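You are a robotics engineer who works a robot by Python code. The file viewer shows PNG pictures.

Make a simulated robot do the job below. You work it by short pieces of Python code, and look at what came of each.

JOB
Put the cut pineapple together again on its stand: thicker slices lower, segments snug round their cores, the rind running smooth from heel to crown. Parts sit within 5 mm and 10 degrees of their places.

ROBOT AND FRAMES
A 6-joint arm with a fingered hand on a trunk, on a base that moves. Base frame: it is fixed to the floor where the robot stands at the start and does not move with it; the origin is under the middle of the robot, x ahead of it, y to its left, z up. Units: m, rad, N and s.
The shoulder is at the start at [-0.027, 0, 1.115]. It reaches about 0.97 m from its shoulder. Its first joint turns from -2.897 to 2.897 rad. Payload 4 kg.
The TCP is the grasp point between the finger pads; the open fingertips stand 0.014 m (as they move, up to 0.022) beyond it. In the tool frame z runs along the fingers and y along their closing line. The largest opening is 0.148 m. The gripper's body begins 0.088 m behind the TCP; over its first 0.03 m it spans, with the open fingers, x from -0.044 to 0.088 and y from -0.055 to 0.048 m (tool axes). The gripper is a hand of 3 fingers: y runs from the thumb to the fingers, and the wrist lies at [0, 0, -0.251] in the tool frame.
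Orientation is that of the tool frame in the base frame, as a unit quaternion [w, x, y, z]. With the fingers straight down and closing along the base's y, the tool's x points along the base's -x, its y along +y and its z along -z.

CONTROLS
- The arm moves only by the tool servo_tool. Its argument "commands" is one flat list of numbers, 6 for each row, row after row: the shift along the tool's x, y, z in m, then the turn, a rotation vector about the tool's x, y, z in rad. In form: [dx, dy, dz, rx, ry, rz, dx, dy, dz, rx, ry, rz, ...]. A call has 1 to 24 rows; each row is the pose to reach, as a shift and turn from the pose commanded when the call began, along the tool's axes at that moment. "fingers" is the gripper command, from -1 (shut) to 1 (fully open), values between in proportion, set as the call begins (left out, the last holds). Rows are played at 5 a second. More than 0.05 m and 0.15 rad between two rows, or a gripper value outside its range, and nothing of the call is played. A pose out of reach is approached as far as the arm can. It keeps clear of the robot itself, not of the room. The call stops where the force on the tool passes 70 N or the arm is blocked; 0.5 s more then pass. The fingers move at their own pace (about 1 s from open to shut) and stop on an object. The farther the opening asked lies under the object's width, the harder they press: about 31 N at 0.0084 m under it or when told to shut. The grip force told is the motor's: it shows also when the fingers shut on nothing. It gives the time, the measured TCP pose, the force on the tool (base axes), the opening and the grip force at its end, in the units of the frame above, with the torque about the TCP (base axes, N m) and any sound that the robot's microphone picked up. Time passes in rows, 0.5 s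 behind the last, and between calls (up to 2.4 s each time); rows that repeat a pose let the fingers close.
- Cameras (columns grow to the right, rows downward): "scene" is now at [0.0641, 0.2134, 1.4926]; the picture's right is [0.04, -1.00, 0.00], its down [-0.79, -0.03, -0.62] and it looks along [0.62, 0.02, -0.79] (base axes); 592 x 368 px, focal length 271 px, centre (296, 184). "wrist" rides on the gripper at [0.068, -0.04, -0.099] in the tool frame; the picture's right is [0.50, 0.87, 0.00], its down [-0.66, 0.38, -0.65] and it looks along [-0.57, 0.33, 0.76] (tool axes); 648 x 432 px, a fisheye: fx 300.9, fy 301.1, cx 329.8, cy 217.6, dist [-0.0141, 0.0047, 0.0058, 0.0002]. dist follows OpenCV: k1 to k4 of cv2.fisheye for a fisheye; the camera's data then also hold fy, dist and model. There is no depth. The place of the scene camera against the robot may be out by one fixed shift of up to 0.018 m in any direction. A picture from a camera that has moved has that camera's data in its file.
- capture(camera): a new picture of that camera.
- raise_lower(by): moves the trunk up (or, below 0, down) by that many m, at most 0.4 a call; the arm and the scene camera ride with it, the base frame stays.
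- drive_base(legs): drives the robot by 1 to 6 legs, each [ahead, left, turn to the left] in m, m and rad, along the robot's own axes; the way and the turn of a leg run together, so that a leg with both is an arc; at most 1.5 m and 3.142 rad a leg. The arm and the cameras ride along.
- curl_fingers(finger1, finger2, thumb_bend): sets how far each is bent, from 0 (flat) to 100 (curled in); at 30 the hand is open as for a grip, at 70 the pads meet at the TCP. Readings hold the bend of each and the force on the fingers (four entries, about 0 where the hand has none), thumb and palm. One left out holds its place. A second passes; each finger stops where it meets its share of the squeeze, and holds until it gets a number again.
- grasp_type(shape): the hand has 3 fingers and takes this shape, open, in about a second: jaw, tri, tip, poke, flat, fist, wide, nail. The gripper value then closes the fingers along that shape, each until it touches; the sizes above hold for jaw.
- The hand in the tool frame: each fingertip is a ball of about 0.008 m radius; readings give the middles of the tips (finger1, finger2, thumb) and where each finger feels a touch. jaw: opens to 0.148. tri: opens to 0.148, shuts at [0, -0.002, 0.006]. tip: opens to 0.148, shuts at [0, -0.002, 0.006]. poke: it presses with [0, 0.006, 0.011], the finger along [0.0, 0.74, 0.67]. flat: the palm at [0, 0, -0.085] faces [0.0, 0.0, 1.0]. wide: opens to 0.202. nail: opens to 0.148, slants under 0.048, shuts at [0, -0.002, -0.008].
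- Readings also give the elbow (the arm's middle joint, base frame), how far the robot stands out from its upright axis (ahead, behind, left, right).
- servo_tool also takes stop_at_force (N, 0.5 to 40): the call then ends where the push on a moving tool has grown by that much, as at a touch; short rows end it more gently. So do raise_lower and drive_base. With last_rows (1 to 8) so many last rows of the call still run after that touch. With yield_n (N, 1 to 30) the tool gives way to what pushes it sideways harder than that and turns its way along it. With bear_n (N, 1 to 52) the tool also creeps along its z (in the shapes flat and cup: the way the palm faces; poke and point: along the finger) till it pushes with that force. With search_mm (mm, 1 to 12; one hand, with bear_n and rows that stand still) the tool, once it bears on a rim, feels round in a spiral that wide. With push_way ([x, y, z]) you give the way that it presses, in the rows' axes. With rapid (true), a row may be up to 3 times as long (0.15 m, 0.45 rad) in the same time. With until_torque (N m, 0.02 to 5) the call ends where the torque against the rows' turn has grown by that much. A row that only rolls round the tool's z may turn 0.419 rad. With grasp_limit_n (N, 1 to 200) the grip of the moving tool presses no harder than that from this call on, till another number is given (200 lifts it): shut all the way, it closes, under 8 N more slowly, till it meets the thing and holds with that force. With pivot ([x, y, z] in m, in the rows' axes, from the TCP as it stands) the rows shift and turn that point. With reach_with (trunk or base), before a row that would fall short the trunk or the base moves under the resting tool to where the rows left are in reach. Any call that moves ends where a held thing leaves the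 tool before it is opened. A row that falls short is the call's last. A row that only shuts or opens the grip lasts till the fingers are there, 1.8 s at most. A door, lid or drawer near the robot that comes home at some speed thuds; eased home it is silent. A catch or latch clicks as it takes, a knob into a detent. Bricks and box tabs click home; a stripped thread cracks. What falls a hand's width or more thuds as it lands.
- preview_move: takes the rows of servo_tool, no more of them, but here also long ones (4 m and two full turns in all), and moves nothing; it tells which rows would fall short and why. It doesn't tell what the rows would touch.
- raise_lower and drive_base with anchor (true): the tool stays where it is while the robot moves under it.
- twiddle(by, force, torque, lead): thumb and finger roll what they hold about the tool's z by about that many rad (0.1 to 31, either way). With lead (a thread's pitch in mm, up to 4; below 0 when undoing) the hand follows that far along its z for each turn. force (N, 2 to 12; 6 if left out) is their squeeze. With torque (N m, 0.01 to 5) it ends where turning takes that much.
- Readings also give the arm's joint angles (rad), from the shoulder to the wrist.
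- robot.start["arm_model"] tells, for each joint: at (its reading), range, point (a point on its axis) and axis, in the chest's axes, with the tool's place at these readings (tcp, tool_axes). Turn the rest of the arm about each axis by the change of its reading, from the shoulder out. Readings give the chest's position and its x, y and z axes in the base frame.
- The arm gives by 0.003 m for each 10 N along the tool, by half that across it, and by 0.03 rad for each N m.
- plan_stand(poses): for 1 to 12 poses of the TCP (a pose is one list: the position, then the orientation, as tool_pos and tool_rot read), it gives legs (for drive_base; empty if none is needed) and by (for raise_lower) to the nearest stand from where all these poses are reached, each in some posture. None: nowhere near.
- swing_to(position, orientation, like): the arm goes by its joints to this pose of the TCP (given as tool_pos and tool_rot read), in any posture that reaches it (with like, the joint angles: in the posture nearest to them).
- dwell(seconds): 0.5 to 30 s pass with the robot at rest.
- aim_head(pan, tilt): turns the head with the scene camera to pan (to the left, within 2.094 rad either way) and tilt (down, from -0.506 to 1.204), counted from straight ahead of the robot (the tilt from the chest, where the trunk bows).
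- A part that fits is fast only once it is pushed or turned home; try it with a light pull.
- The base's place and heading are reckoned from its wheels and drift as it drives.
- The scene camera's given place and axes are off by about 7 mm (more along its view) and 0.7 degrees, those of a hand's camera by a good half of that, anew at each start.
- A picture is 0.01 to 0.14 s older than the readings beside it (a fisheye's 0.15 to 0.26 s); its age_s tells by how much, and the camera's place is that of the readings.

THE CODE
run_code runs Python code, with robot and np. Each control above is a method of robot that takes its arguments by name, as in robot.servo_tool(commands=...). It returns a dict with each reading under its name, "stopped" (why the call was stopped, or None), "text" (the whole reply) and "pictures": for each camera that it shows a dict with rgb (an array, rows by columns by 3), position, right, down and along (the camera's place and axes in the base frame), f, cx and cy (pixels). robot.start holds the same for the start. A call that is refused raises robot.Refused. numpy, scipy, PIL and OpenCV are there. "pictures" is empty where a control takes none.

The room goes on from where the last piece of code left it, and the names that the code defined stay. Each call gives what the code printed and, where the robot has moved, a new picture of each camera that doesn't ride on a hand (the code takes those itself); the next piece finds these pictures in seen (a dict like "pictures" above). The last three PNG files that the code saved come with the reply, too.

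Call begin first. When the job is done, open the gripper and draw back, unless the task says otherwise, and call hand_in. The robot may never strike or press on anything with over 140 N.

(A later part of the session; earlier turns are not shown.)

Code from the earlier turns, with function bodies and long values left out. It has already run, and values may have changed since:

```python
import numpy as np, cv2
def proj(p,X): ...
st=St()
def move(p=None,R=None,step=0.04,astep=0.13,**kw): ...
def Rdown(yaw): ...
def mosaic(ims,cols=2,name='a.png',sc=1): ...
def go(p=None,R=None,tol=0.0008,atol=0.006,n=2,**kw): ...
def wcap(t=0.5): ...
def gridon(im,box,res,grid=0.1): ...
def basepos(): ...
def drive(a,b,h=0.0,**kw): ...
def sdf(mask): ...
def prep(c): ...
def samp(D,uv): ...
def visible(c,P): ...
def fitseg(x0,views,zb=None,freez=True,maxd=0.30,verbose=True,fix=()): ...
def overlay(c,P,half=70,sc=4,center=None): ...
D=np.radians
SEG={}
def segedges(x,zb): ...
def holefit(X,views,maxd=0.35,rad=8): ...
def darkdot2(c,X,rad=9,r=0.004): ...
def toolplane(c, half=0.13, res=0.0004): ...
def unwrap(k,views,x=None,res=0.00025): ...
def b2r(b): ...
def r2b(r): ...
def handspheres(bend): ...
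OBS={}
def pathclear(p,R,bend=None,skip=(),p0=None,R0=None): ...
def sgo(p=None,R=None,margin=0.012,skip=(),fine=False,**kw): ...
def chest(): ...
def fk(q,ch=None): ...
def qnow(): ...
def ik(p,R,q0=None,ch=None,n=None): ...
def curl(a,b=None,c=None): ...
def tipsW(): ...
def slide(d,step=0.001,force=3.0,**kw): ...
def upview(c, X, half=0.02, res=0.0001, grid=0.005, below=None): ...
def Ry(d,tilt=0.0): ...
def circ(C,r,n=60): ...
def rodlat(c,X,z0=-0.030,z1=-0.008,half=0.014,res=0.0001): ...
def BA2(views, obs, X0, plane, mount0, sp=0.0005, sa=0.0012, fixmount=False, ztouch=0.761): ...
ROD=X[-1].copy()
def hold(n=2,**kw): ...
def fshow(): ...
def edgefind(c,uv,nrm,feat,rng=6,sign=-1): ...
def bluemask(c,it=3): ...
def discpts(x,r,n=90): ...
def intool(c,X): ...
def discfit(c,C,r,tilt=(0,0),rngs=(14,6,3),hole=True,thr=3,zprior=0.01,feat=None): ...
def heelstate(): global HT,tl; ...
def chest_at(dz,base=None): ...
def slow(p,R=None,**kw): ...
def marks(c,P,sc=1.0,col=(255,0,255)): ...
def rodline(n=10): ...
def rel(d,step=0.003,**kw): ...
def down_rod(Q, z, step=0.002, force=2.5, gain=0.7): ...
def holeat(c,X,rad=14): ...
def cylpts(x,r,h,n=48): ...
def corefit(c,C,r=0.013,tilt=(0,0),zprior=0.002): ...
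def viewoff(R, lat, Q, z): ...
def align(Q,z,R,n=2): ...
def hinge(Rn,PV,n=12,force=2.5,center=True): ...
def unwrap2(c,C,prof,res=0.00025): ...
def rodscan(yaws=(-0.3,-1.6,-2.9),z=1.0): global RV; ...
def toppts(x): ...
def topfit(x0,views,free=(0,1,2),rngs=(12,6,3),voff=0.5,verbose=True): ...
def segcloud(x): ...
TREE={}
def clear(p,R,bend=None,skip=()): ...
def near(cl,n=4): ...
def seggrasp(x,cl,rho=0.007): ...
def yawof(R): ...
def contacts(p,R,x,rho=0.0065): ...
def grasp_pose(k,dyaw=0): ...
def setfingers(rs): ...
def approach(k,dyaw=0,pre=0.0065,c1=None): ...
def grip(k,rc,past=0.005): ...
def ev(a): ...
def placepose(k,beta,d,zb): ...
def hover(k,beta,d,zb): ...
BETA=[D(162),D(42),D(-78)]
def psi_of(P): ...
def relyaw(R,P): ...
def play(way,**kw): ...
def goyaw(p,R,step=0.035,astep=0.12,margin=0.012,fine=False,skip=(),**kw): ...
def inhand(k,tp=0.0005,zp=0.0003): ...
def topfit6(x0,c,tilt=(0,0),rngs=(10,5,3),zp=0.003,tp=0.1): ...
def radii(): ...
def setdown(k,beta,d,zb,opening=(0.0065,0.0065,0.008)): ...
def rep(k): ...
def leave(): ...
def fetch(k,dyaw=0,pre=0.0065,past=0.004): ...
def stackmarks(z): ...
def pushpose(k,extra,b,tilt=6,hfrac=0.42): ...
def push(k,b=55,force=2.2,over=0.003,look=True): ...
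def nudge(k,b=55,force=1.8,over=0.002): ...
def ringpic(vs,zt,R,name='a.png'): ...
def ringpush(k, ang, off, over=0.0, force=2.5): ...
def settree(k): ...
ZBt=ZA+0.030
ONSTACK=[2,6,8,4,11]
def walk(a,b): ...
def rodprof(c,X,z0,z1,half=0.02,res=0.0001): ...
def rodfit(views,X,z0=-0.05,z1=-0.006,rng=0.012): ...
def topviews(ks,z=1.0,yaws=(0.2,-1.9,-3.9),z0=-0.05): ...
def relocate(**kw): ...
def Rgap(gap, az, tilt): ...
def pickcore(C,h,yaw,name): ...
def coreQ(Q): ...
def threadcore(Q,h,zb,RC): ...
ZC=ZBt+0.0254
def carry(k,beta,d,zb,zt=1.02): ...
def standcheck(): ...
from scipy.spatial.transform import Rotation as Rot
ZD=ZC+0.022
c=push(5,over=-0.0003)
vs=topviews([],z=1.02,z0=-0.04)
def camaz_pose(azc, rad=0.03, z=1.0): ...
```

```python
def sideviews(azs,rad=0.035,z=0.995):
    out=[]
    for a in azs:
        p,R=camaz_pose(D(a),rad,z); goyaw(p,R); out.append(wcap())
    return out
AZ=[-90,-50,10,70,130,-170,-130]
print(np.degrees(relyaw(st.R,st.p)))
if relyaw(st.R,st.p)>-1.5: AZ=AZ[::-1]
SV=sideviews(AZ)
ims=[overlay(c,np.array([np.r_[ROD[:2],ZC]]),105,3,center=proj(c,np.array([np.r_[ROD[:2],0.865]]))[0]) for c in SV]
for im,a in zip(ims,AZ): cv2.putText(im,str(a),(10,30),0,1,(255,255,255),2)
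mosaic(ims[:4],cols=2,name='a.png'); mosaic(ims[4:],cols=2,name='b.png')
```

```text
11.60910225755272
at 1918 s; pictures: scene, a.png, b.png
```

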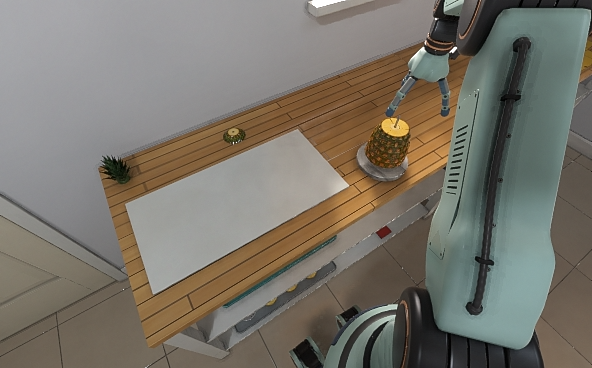

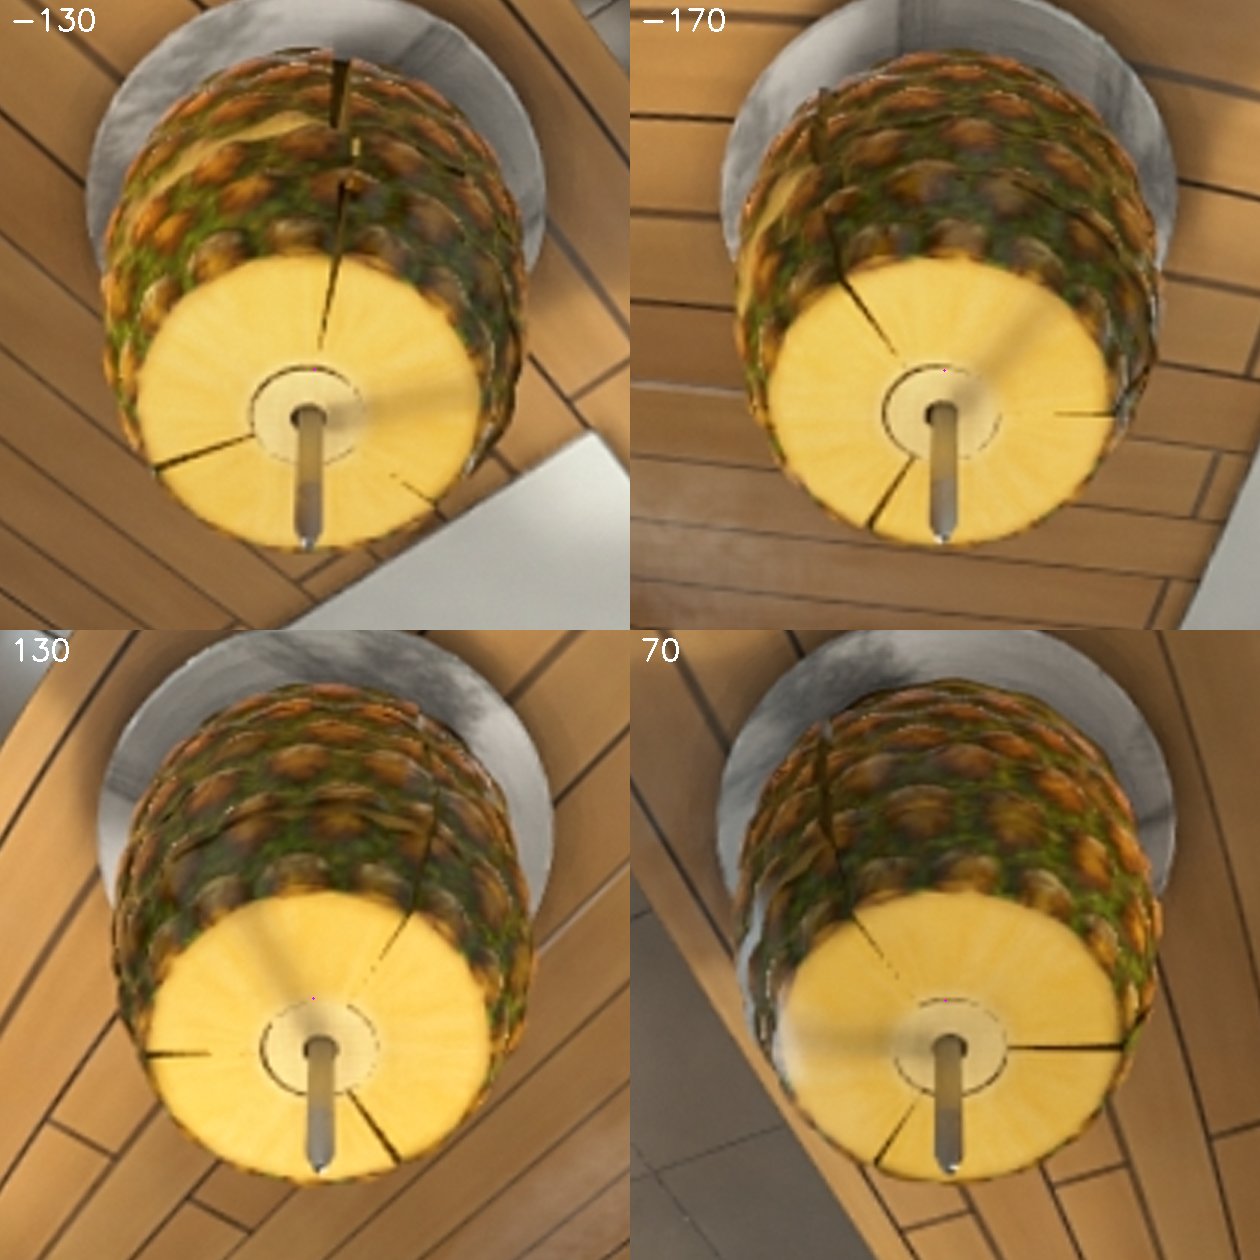

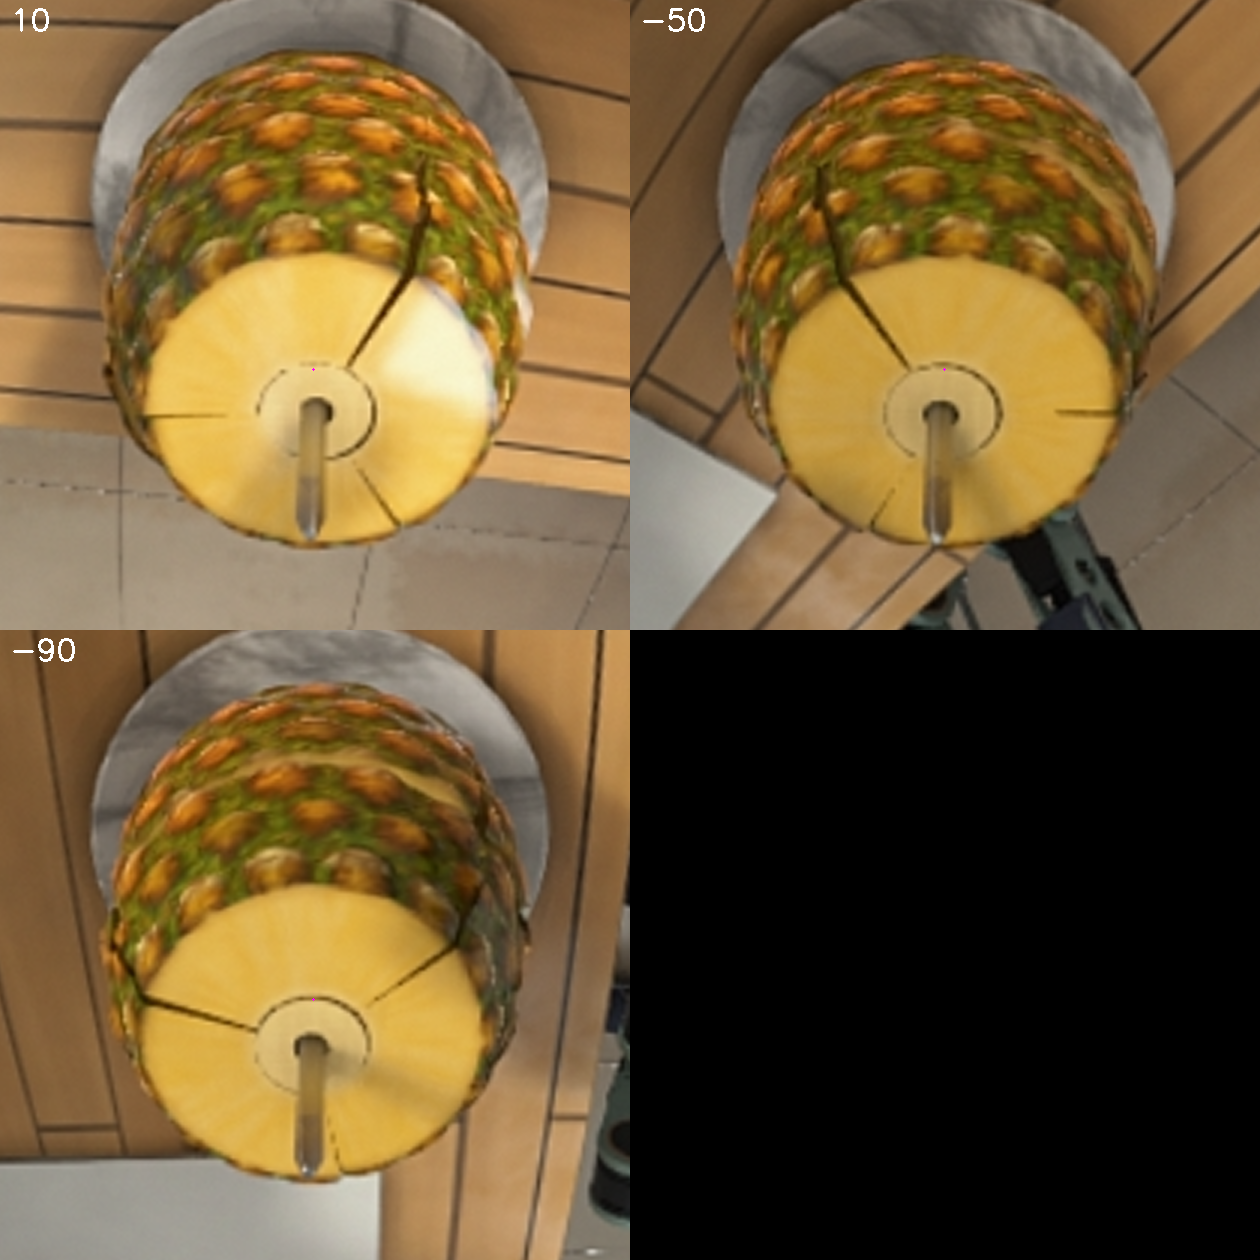

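```python
def polar(c,z,a0,a1,r0=0.040,r1=0.072,res=0.0001,da=0.1):
    A=np.radians(np.arange(a1,a0,-da)); Rr=np.arange(r1,r0,-res)
    X=np.stack(np.broadcast_arrays(ROD[0]+Rr[:,None]*np.cos(A),ROD[1]+Rr[:,None]*np.sin(A),z),-1)
    uv=proj(c,X).astype(np.float32); im=cv2.remap(c['rgb'],uv[...,0],uv[...,1],cv2.INTER_CUBIC).copy()
    for rr in np.arange(45,72,5):
        y=int((r1-rr/1000)/res); cv2.putText(im,str(rr),(2,y+4),0,0.45,(255,255,255),1)
        im[y,30::8]=(255,255,255)
    for a in range(int(np.ceil(a0/20))*20,a1,20): cv2.putText(im,str(a),(int((a1-a)/da)-10,12),0,0.45,(0,255,255),1)
    return im
V=dict(zip(AZ,SV))
mosaic([polar(V[-130],ZBt,-170,-30),polar(V[-90],ZBt,-170,-30),polar(V[-50],ZBt,-150,-10)],cols=1,name='a.png')
mosaic([polar(V[130],ZC,90,230),polar(V[-170],ZC,90,230),polar(V[70],ZC,90,230)],cols=1,name='b.png')
mosaic([polar(V[130],ZBt,90,230),polar(V[-170],ZBt,90,230),polar(V[70],ZBt,90,230)],cols=1,name='c.png')
```

```text
at 1918 s; pictures: a.png, b.png, c.png
```

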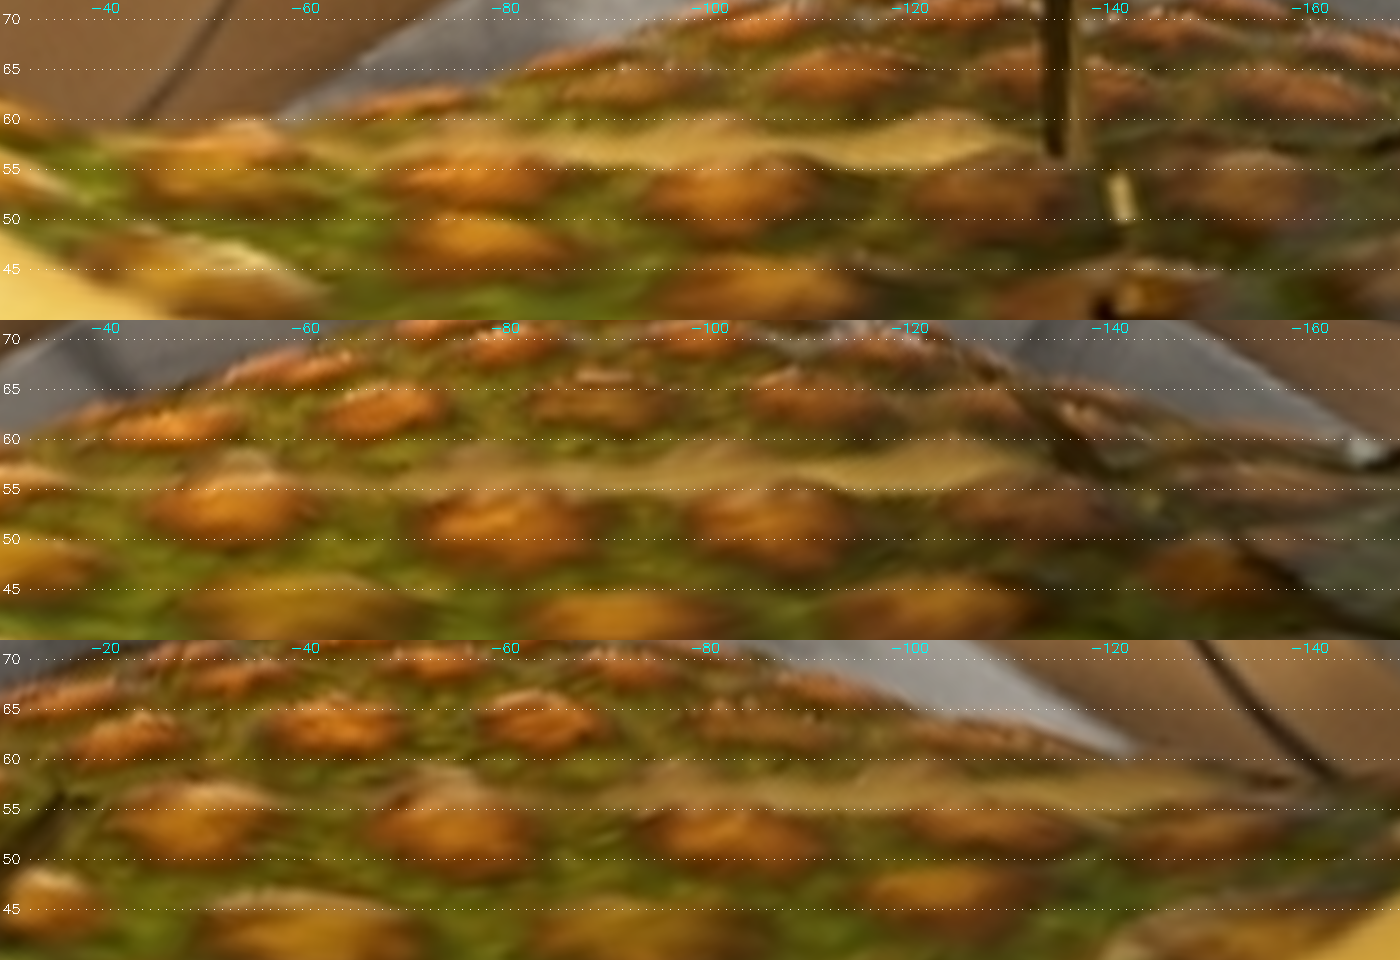

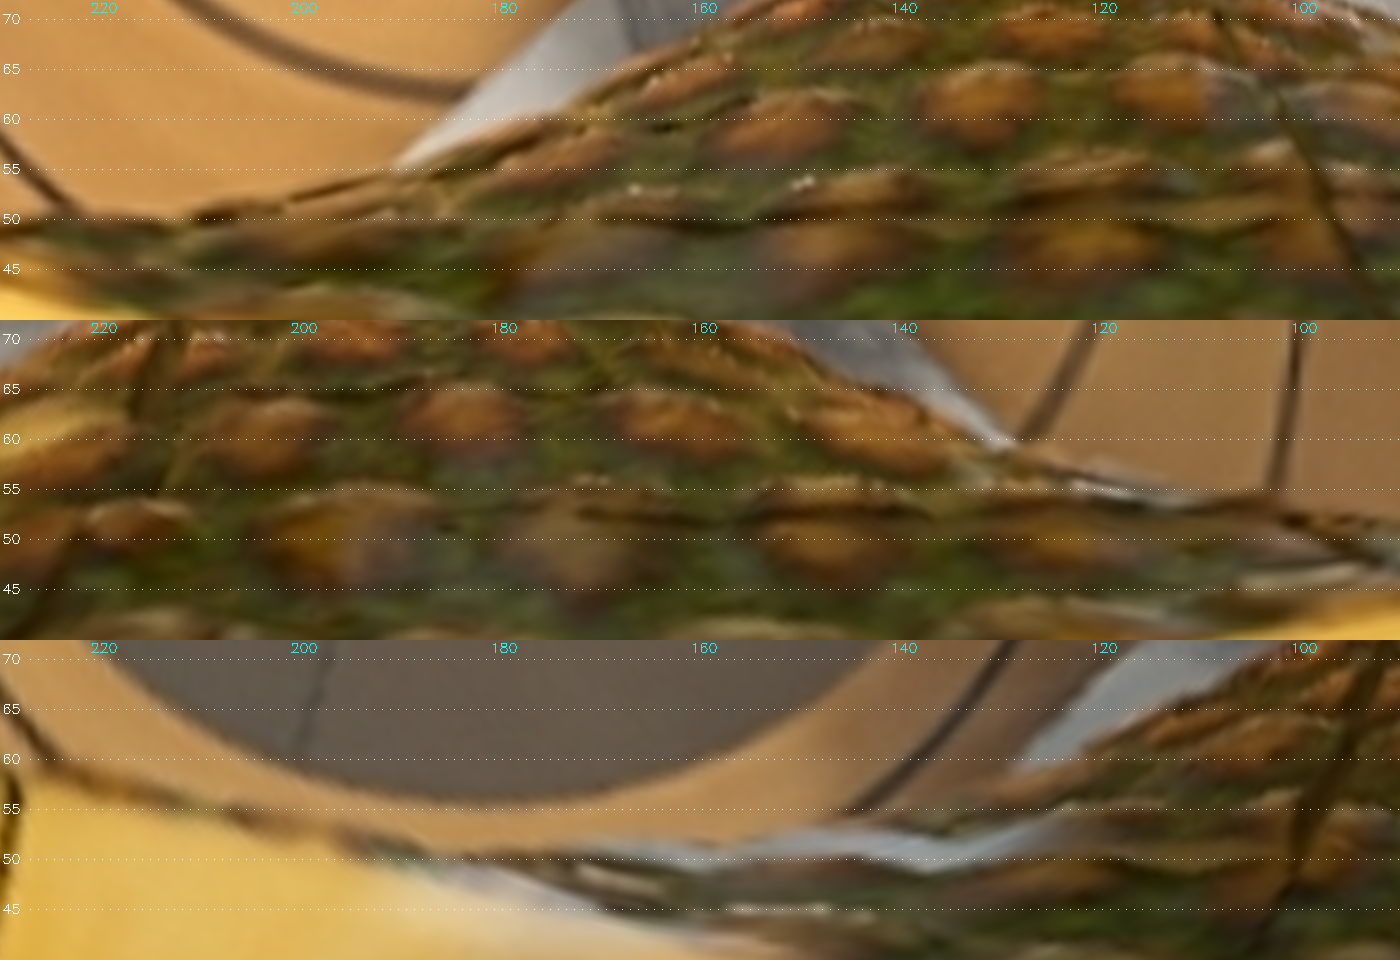

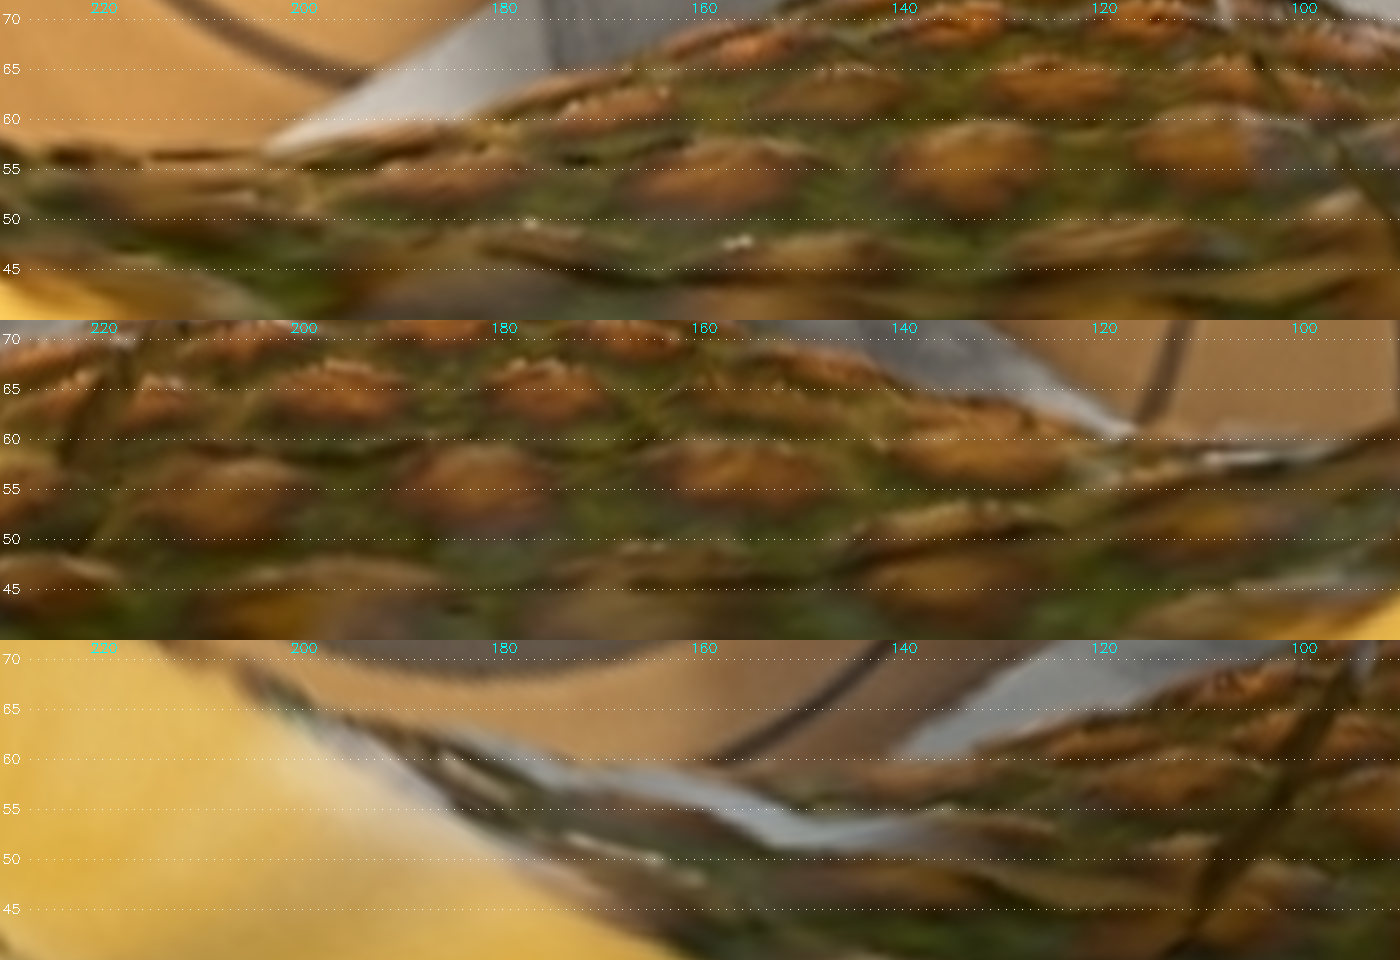

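```python
for j,b in zip((10,3,7),BETA): SEG[j][:2]=ROD[:2]; settree(j)
for j in (5,9,12): settree(j)
RS=Ry(-ev(BETA[0]),0.0); pS=np.r_[ROD[:2],0.8835+0.006]
for rr in (0.075,0.070,0.066,0.063):
    print(rr,r2b(rr),near(clear(pS,RS,bend=[r2b(rr)]*3,skip=('core','ringD')),7))
print(np.degrees(relyaw(RS,pS)),ik(pS,RS))
```

```text
0.075 33.80769230769231 [('stack', 7.6), ('rod', 9.9), ('s10', 10.5), ('s7', 10.6), ('s3', 10.6), ('s5', 12.8), ('s9', 13.6)]
0.07 36.49999999999999 [('stack', 5.3), ('s10', 5.7), ('s7', 5.7), ('s3', 5.7), ('s5', 8.3), ('s9', 9.0), ('rod', 9.9)]
0.066 38.65384615384615 [('s10', 1.7), ('s7', 1.8), ('s3', 1.8), ('s5', 4.6), ('stack', 4.7), ('s9', 5.4), ('s12', 6.4)]
0.063 40.270270270270274 [('s10', -1.2), ('s7', -1.1), ('s3', -1.1), ('s5', 1.9), ('s9', 2.7), ('s12', 3.7), ('stack', 4.7)]
-65.36514424405637 (array([0.7578, 0.7306, 1.4385, 0.1294, 0.8714, 5.765 ]), 0.0, array([ 2.04,  1.33,  1.13,  2.73,  0.88, -2.76]), 0.87)
at 1918 s; pictures: none, as the robot has not moved
```

```python
goyaw(np.r_[ROD[:2],1.0],RS); setfingers([0.078]*3)
sk=('core','ringD')
sgo(np.r_[ROD[:2],0.935],RS,margin=0.004,skip=sk,fine=True,step=0.015)
r=slide(pS-st.p,step=0.002,force=2.5); print(r['stopped'])
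go(pS,RS); cA=wcap(); print(radii(),st.p-pS)
curl(r2b(0.068)); fshow()
curl(r2b(0.0615)); fshow(); print(radii())
cB=wcap()
ringpic([cA,cB],ZD,0.0402)
```

```text
None
[0.0801 0.0797 0.0799] [-0.0007  0.0004 -0.0008]
bend [35.0, 35.0, 33.0] ff [0.0, 0.0, 0.0, 0.1, 0.0, 0.0] gf 0.2 F [-0.3053  0.2771  0.3   ] tips [[0.0628, 0.0359, 0.0065], [-0.0629, 0.0362, 0.0065], [0.0004, -0.0775, 0.005]] {}
bend [41.0, 41.0, 39.0] ff [1.1, 0.4, 0.1, 0.0, 0.2, 0.0] gf 1.1 F [1.2656 0.4562 0.9   ] tips [[0.0531, 0.0307, 0.0064], [-0.0539, 0.0308, 0.0064], [-0.0006, -0.065, 0.005]] {'touch': [[0.0472, 0.0282, 0.0075], [-0.0485, 0.0272, 0.0081], None]}
[0.0613 0.0621 0.065 ]
at 1938 s; pictures: scene, a.png
```

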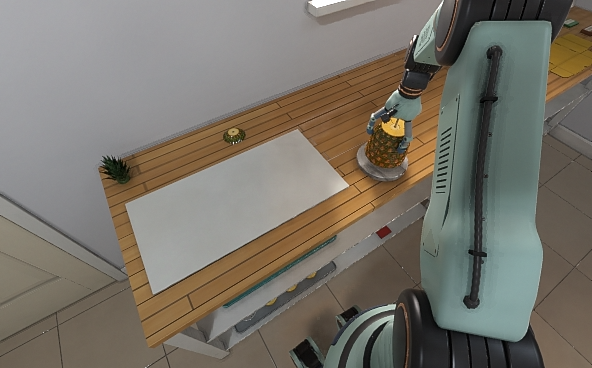

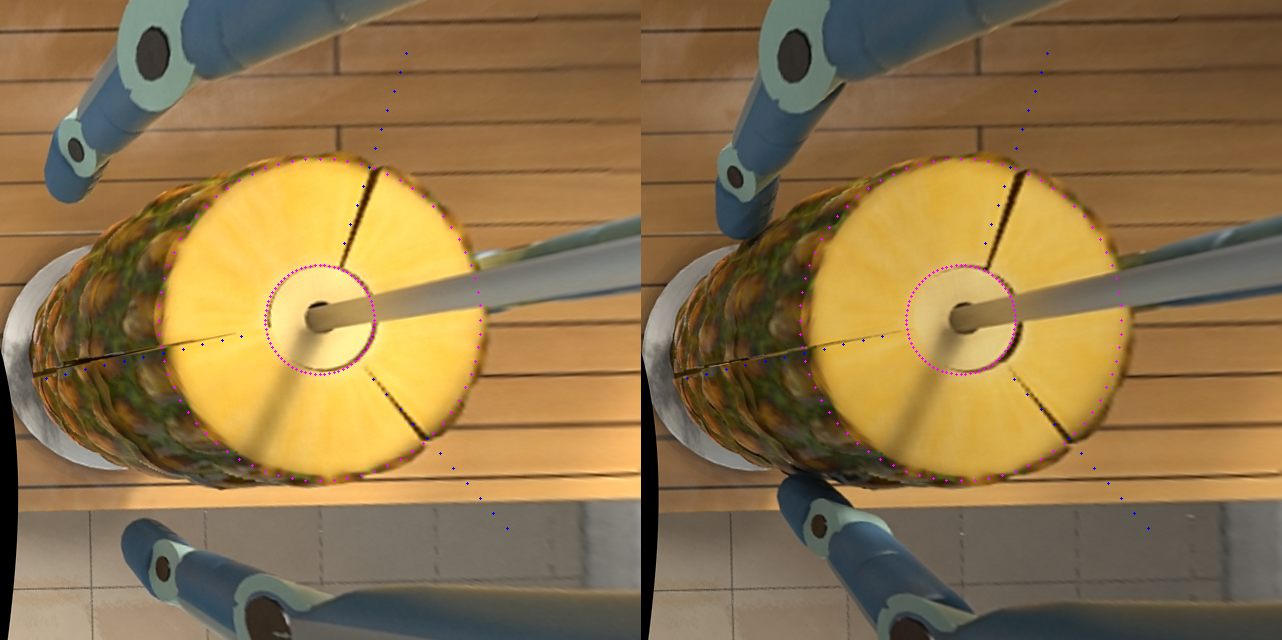

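```python
curl(r2b(0.0585),r2b(0.0590),r2b(0.0595)); fshow(); print(radii())
cC=wcap(); T=tipsW(); print(np.linalg.norm(T[:,:2]-ROD[:2],axis=1))
curl(r2b(0.068)); setfingers([0.078]*3); fshow()
cD=wcap()
ringpic([cB,cC,cD],ZD,0.0402)
r=slide([0,0,0.045],step=0.003,force=3.0); print(r['stopped'])
sgo(np.r_[st.p[:2],1.0],margin=0.003,skip=sk,step=0.02)
SV=sideviews([130,70,-120]) if False else None
p,R=camaz_pose(D(-125),0.035,0.995); goyaw(p,R); v1=wcap()
p,R=camaz_pose(D(120),0.035,0.995); goyaw(p,R); v2=wcap()
mosaic([polar(v1,ZBt,-170,-30),polar(v2,ZC,60,200),polar(v1,ZC,-170,-30)],cols=1,name='b.png')
ims=[overlay(c,np.array([np.r_[ROD[:2],ZC]]),105,3,center=proj(c,np.array([np.r_[ROD[:2],0.865]]))[0]) for c in (v1,v2)]
mosaic(ims,cols=2,name='c.png')
```

```text
bend [42.0, 42.0, 43.0] ff [0.4, 0.0, 0.0, 0.0, 0.0, 0.0] gf 0.1 F [1.083  0.3272 0.7   ] tips [[0.0513, 0.0306, 0.0069], [-0.0519, 0.0304, 0.0062], [0.0006, -0.06, 0.0063]] {'touch': [[0.0466, 0.0275, 0.008], None, None]}
[0.0597 0.0601 0.06  ]
[0.0615 0.0605 0.0595]
bend [31.0, 31.0, 31.0] ff [0.1, 0.1, 0.1, 0.1, 0.0, 0.0] gf 0.1 F [-0.8468  0.1135  0.2   ] tips [[0.0688, 0.0403, 0.0062], [-0.0688, 0.0404, 0.0065], [0.0005, -0.0796, 0.0059]] {}
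None
at 1958 s; pictures: scene, a.png, b.png, c.png
```

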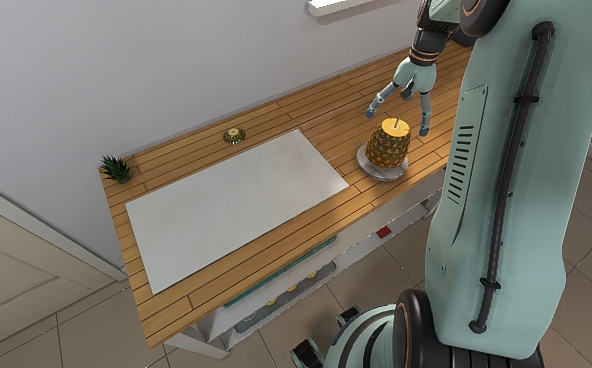

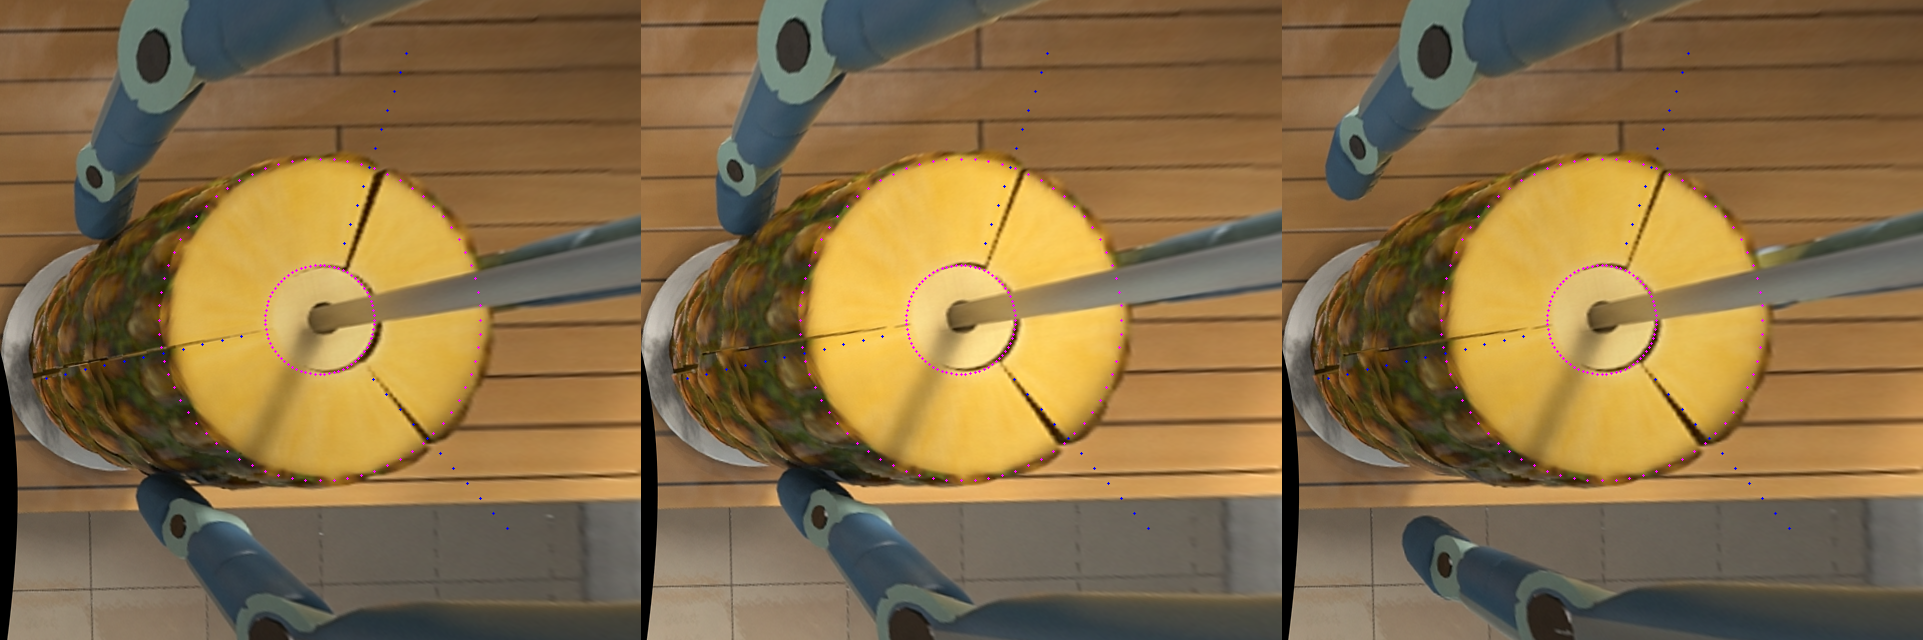

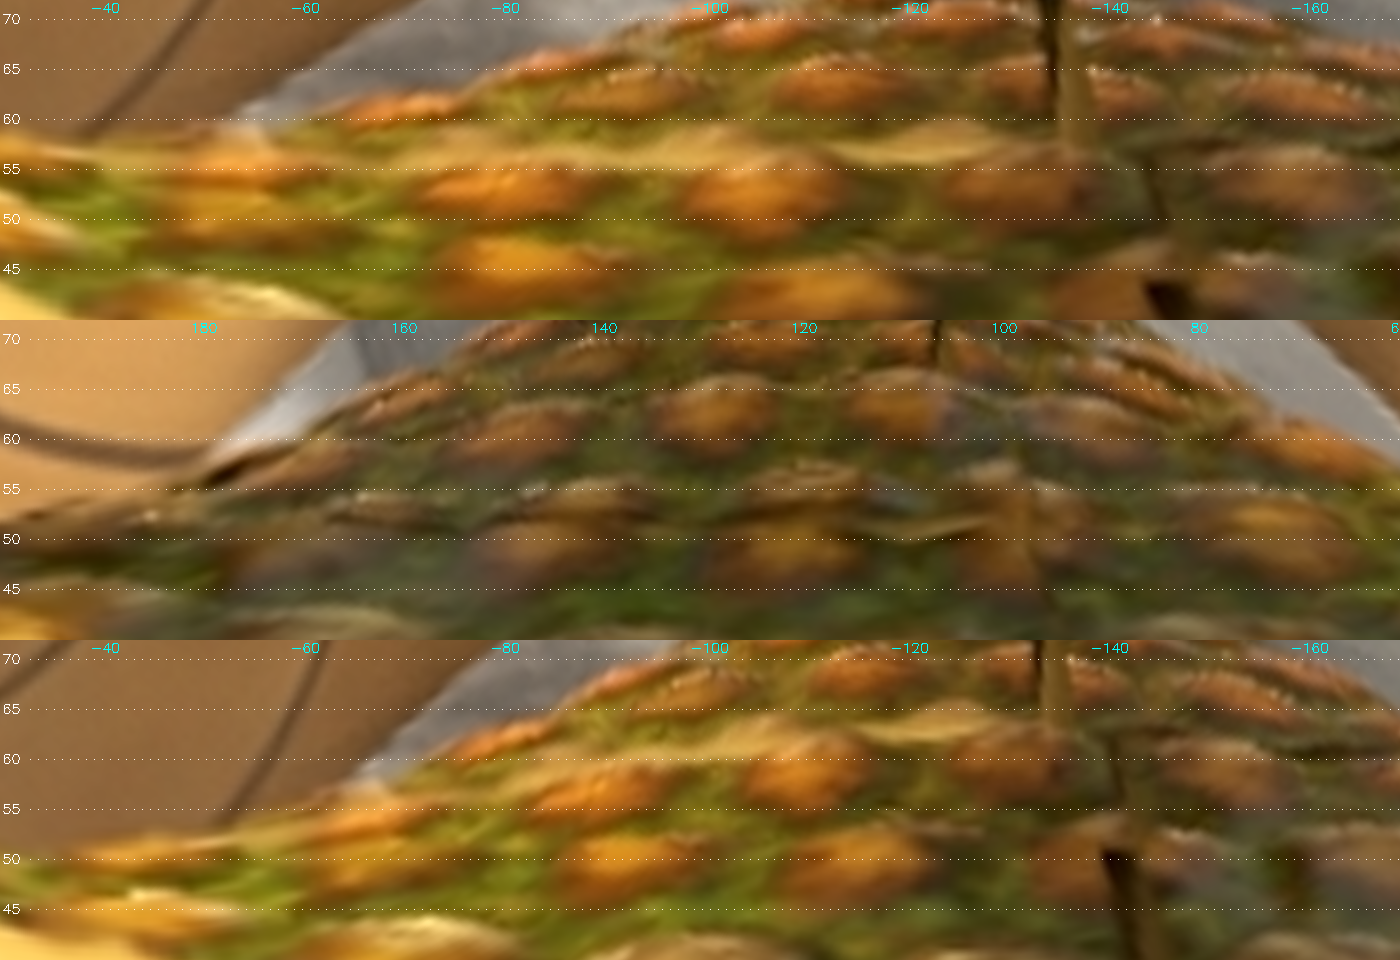

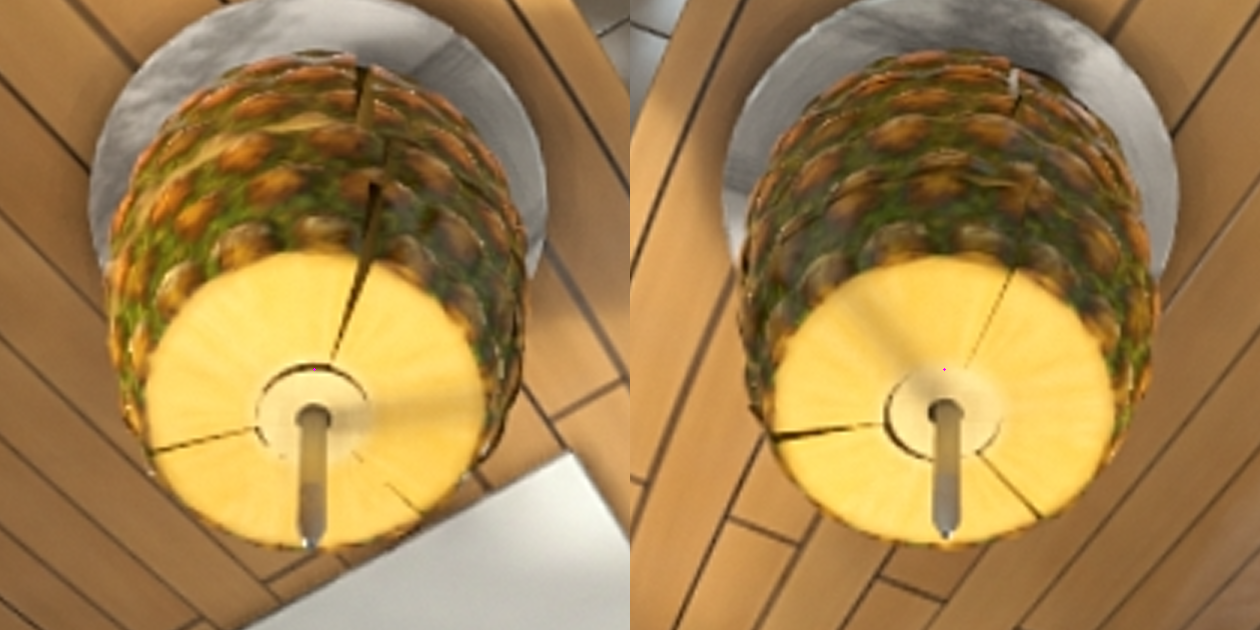

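```python
def ringgrip(z,rc,R,past=0.003):
    goyaw(np.r_[ROD[:2],1.0],R) if st.p[2]>0.98 else None
    setfingers([rc+0.014]*3); pS=np.r_[ROD[:2],z+0.006]
    if st.p[2]>pS[2]+0.045: sgo(pS+[0,0,0.04],R,margin=0.003,skip=sk,fine=True,step=0.015)
    r=slide(pS-st.p,step=0.002,force=2.5)
    if r['stopped']: raise RuntimeError('touched')
    go(pS,R,tol=0.0005,n=3); print('off mm',((st.p-pS)*1000).round(1))
    curl(r2b(rc+0.005)); curl(r2b(rc)); curl(r2b(rc-past)); fshow(); print(radii())
RS2=Ry(-ev(BETA[0]-D(3)),0.0)
ringgrip(0.8835,0.0605,RS2,past=0.0035)
cA=wcap(); T=tipsW(); print(np.linalg.norm(T[:,:2]-ROD[:2],axis=1))
ringpic([cA],ZD,0.0402)
```

```text
off mm [-0.9  0.8  0. ]
bend [43.0, 43.0, 43.0] ff [1.0, 0.3, 0.1, 0.0, 0.5, 0.1] gf 0.4 F [0.7368 0.7397 0.2   ] tips [[0.05, 0.0305, 0.0056], [-0.0522, 0.0284, 0.0059], [-0.0002, -0.0588, 0.0048]] {'touch': [[0.0467, 0.0285, 0.0068], [-0.0476, 0.0267, 0.0067], [0.0005, -0.0542, 0.0073]]}
[0.0586 0.0594 0.0588]
[0.0568 0.0564 0.0603]
at 1974 s; pictures: scene, a.png
```

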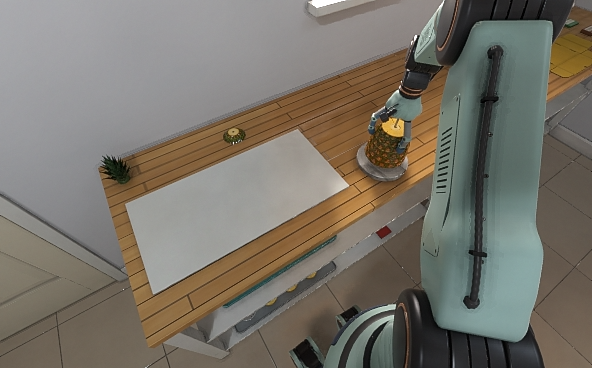

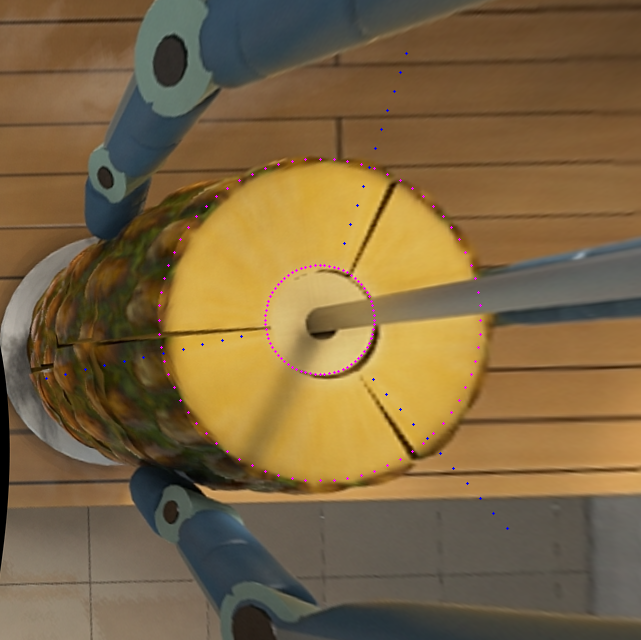

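```python
curl(r2b(0.0545)); fshow(); print(radii())
cA=wcap()
Rn=Rot.from_euler('z',D(7)).as_matrix()@RS2
pS=np.r_[ROD[:2],0.8895]
r=move(st.p,Rn,astep=0.012); print(r['stopped']); fshow(); print(st.p-pS)
cB=wcap()
ringpic([cA,cB],ZD,0.0402)
```

```text
bend [44.0, 44.0, 44.0] ff [3.0, 1.7, 0.1, 0.0, 0.9, 0.1] gf 2.6 F [ 1.3757 -0.3969  2.2   ] tips [[0.0506, 0.0252, 0.0059], [-0.0494, 0.0297, 0.0054], [0.0, -0.0577, 0.0049]] {'touch': [[0.0472, 0.0243, 0.0072], [-0.0463, 0.0279, 0.0055], [0.0, -0.0538, 0.0063]]}
[0.0565 0.0576 0.0577]
None
bend [44.0, 43.0, 44.0] ff [2.3, 2.3, 0.1, 0.0, 1.5, 0.1] gf 3.2 F [ 1.5047 -0.5795  1.6   ] tips [[0.0468, 0.0299, 0.0053], [-0.0512, 0.0269, 0.0061], [0.0001, -0.057, 0.0059]] {'touch': [[0.0438, 0.0293, 0.0069], [-0.0482, 0.0248, 0.0071], [-0.0002, -0.0543, 0.0057]]}
[0.0002 0.0002 0.0002]
at 1981 s; pictures: scene, a.png
```

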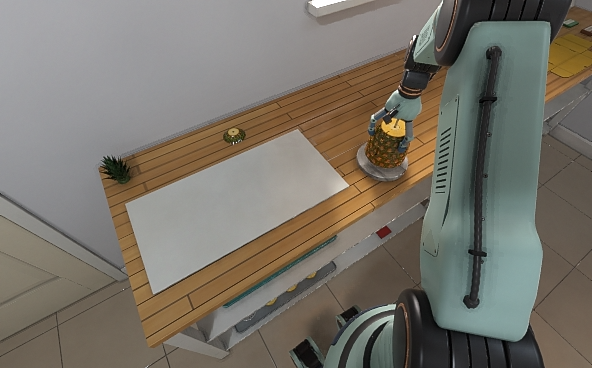

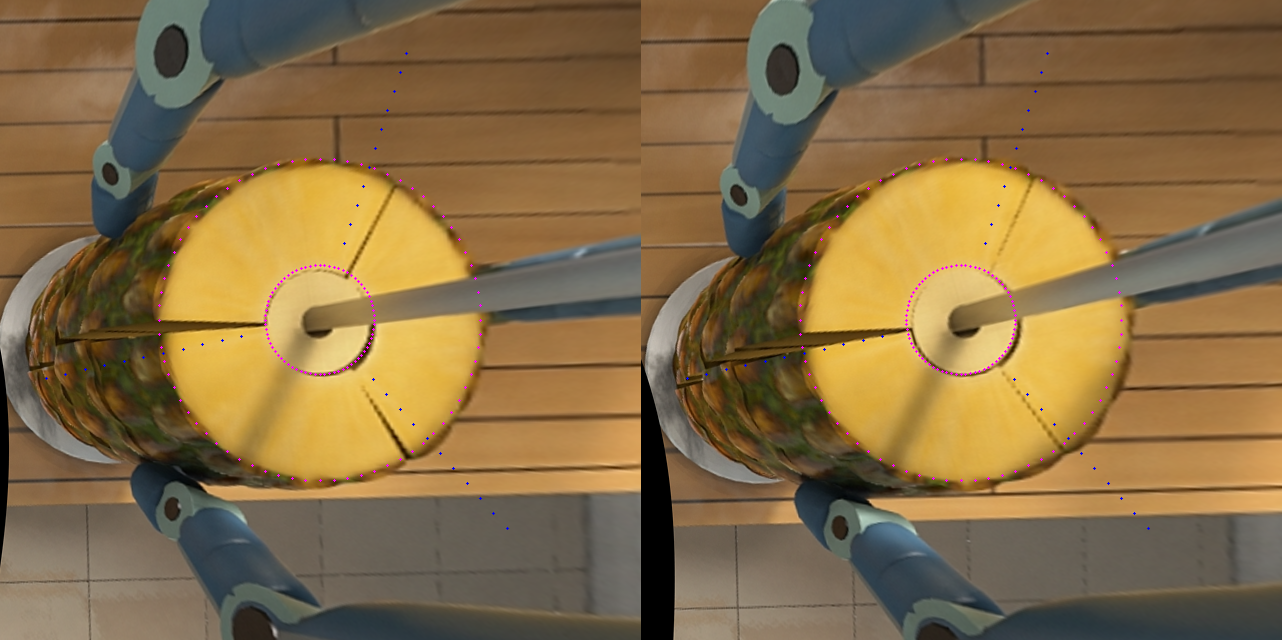

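```python
Rn=Rot.from_euler('z',D(11.5)).as_matrix()@RS2
r=move(pS,Rn,astep=0.012); print(r['stopped']); fshow(); print(st.p-pS)
cB=wcap()
curl(r2b(0.061)); curl(r2b(0.068)); setfingers([0.078]*3); fshow()
cD=wcap()
ringpic([cB,cD],ZD,0.0402)
r=slide([0,0,0.045],step=0.003,force=3.0); print(r['stopped'])
sgo(np.r_[st.p[:2],1.0],margin=0.003,skip=sk,step=0.02)
AZ=[-138,102,-18]; SV=sideviews(AZ)
ims=[overlay(c,np.array([np.r_[ROD[:2],ZC]]),105,3,center=proj(c,np.array([np.r_[ROD[:2],0.865]]))[0]) for c in SV]
mosaic(ims,cols=3,name='c.png')
mosaic([polar(c,ZBt,a-70,a+70) for c,a in zip(SV,AZ)],cols=1,name='b.png')
```

```text
None
bend [45.0, 43.0, 43.0] ff [2.6, 1.9, 0.1, 0.0, 0.8, 0.0] gf 2.7 F [ 2.0998 -0.1043  1.4   ] tips [[0.0446, 0.0314, 0.006], [-0.0521, 0.0252, 0.006], [0.0001, -0.0596, 0.0042]] {'touch': [[0.043, 0.0293, 0.0058], [-0.0487, 0.0238, 0.0063], [-0.0002, -0.0549, 0.0049]]}
[ 0.0009  0.0008 -0.0011]
bend [33.0, 32.0, 33.0] ff [0.0, 0.1, 0.0, 0.0, 0.0, 0.0] gf 0.1 F [-0.5415 -0.1636 -0.5   ] tips [[0.0662, 0.0386, 0.0077], [-0.068, 0.0387, 0.006], [0.0009, -0.0738, 0.0082]] {}
None
at 2007 s; pictures: scene, a.png, c.png, b.png
```

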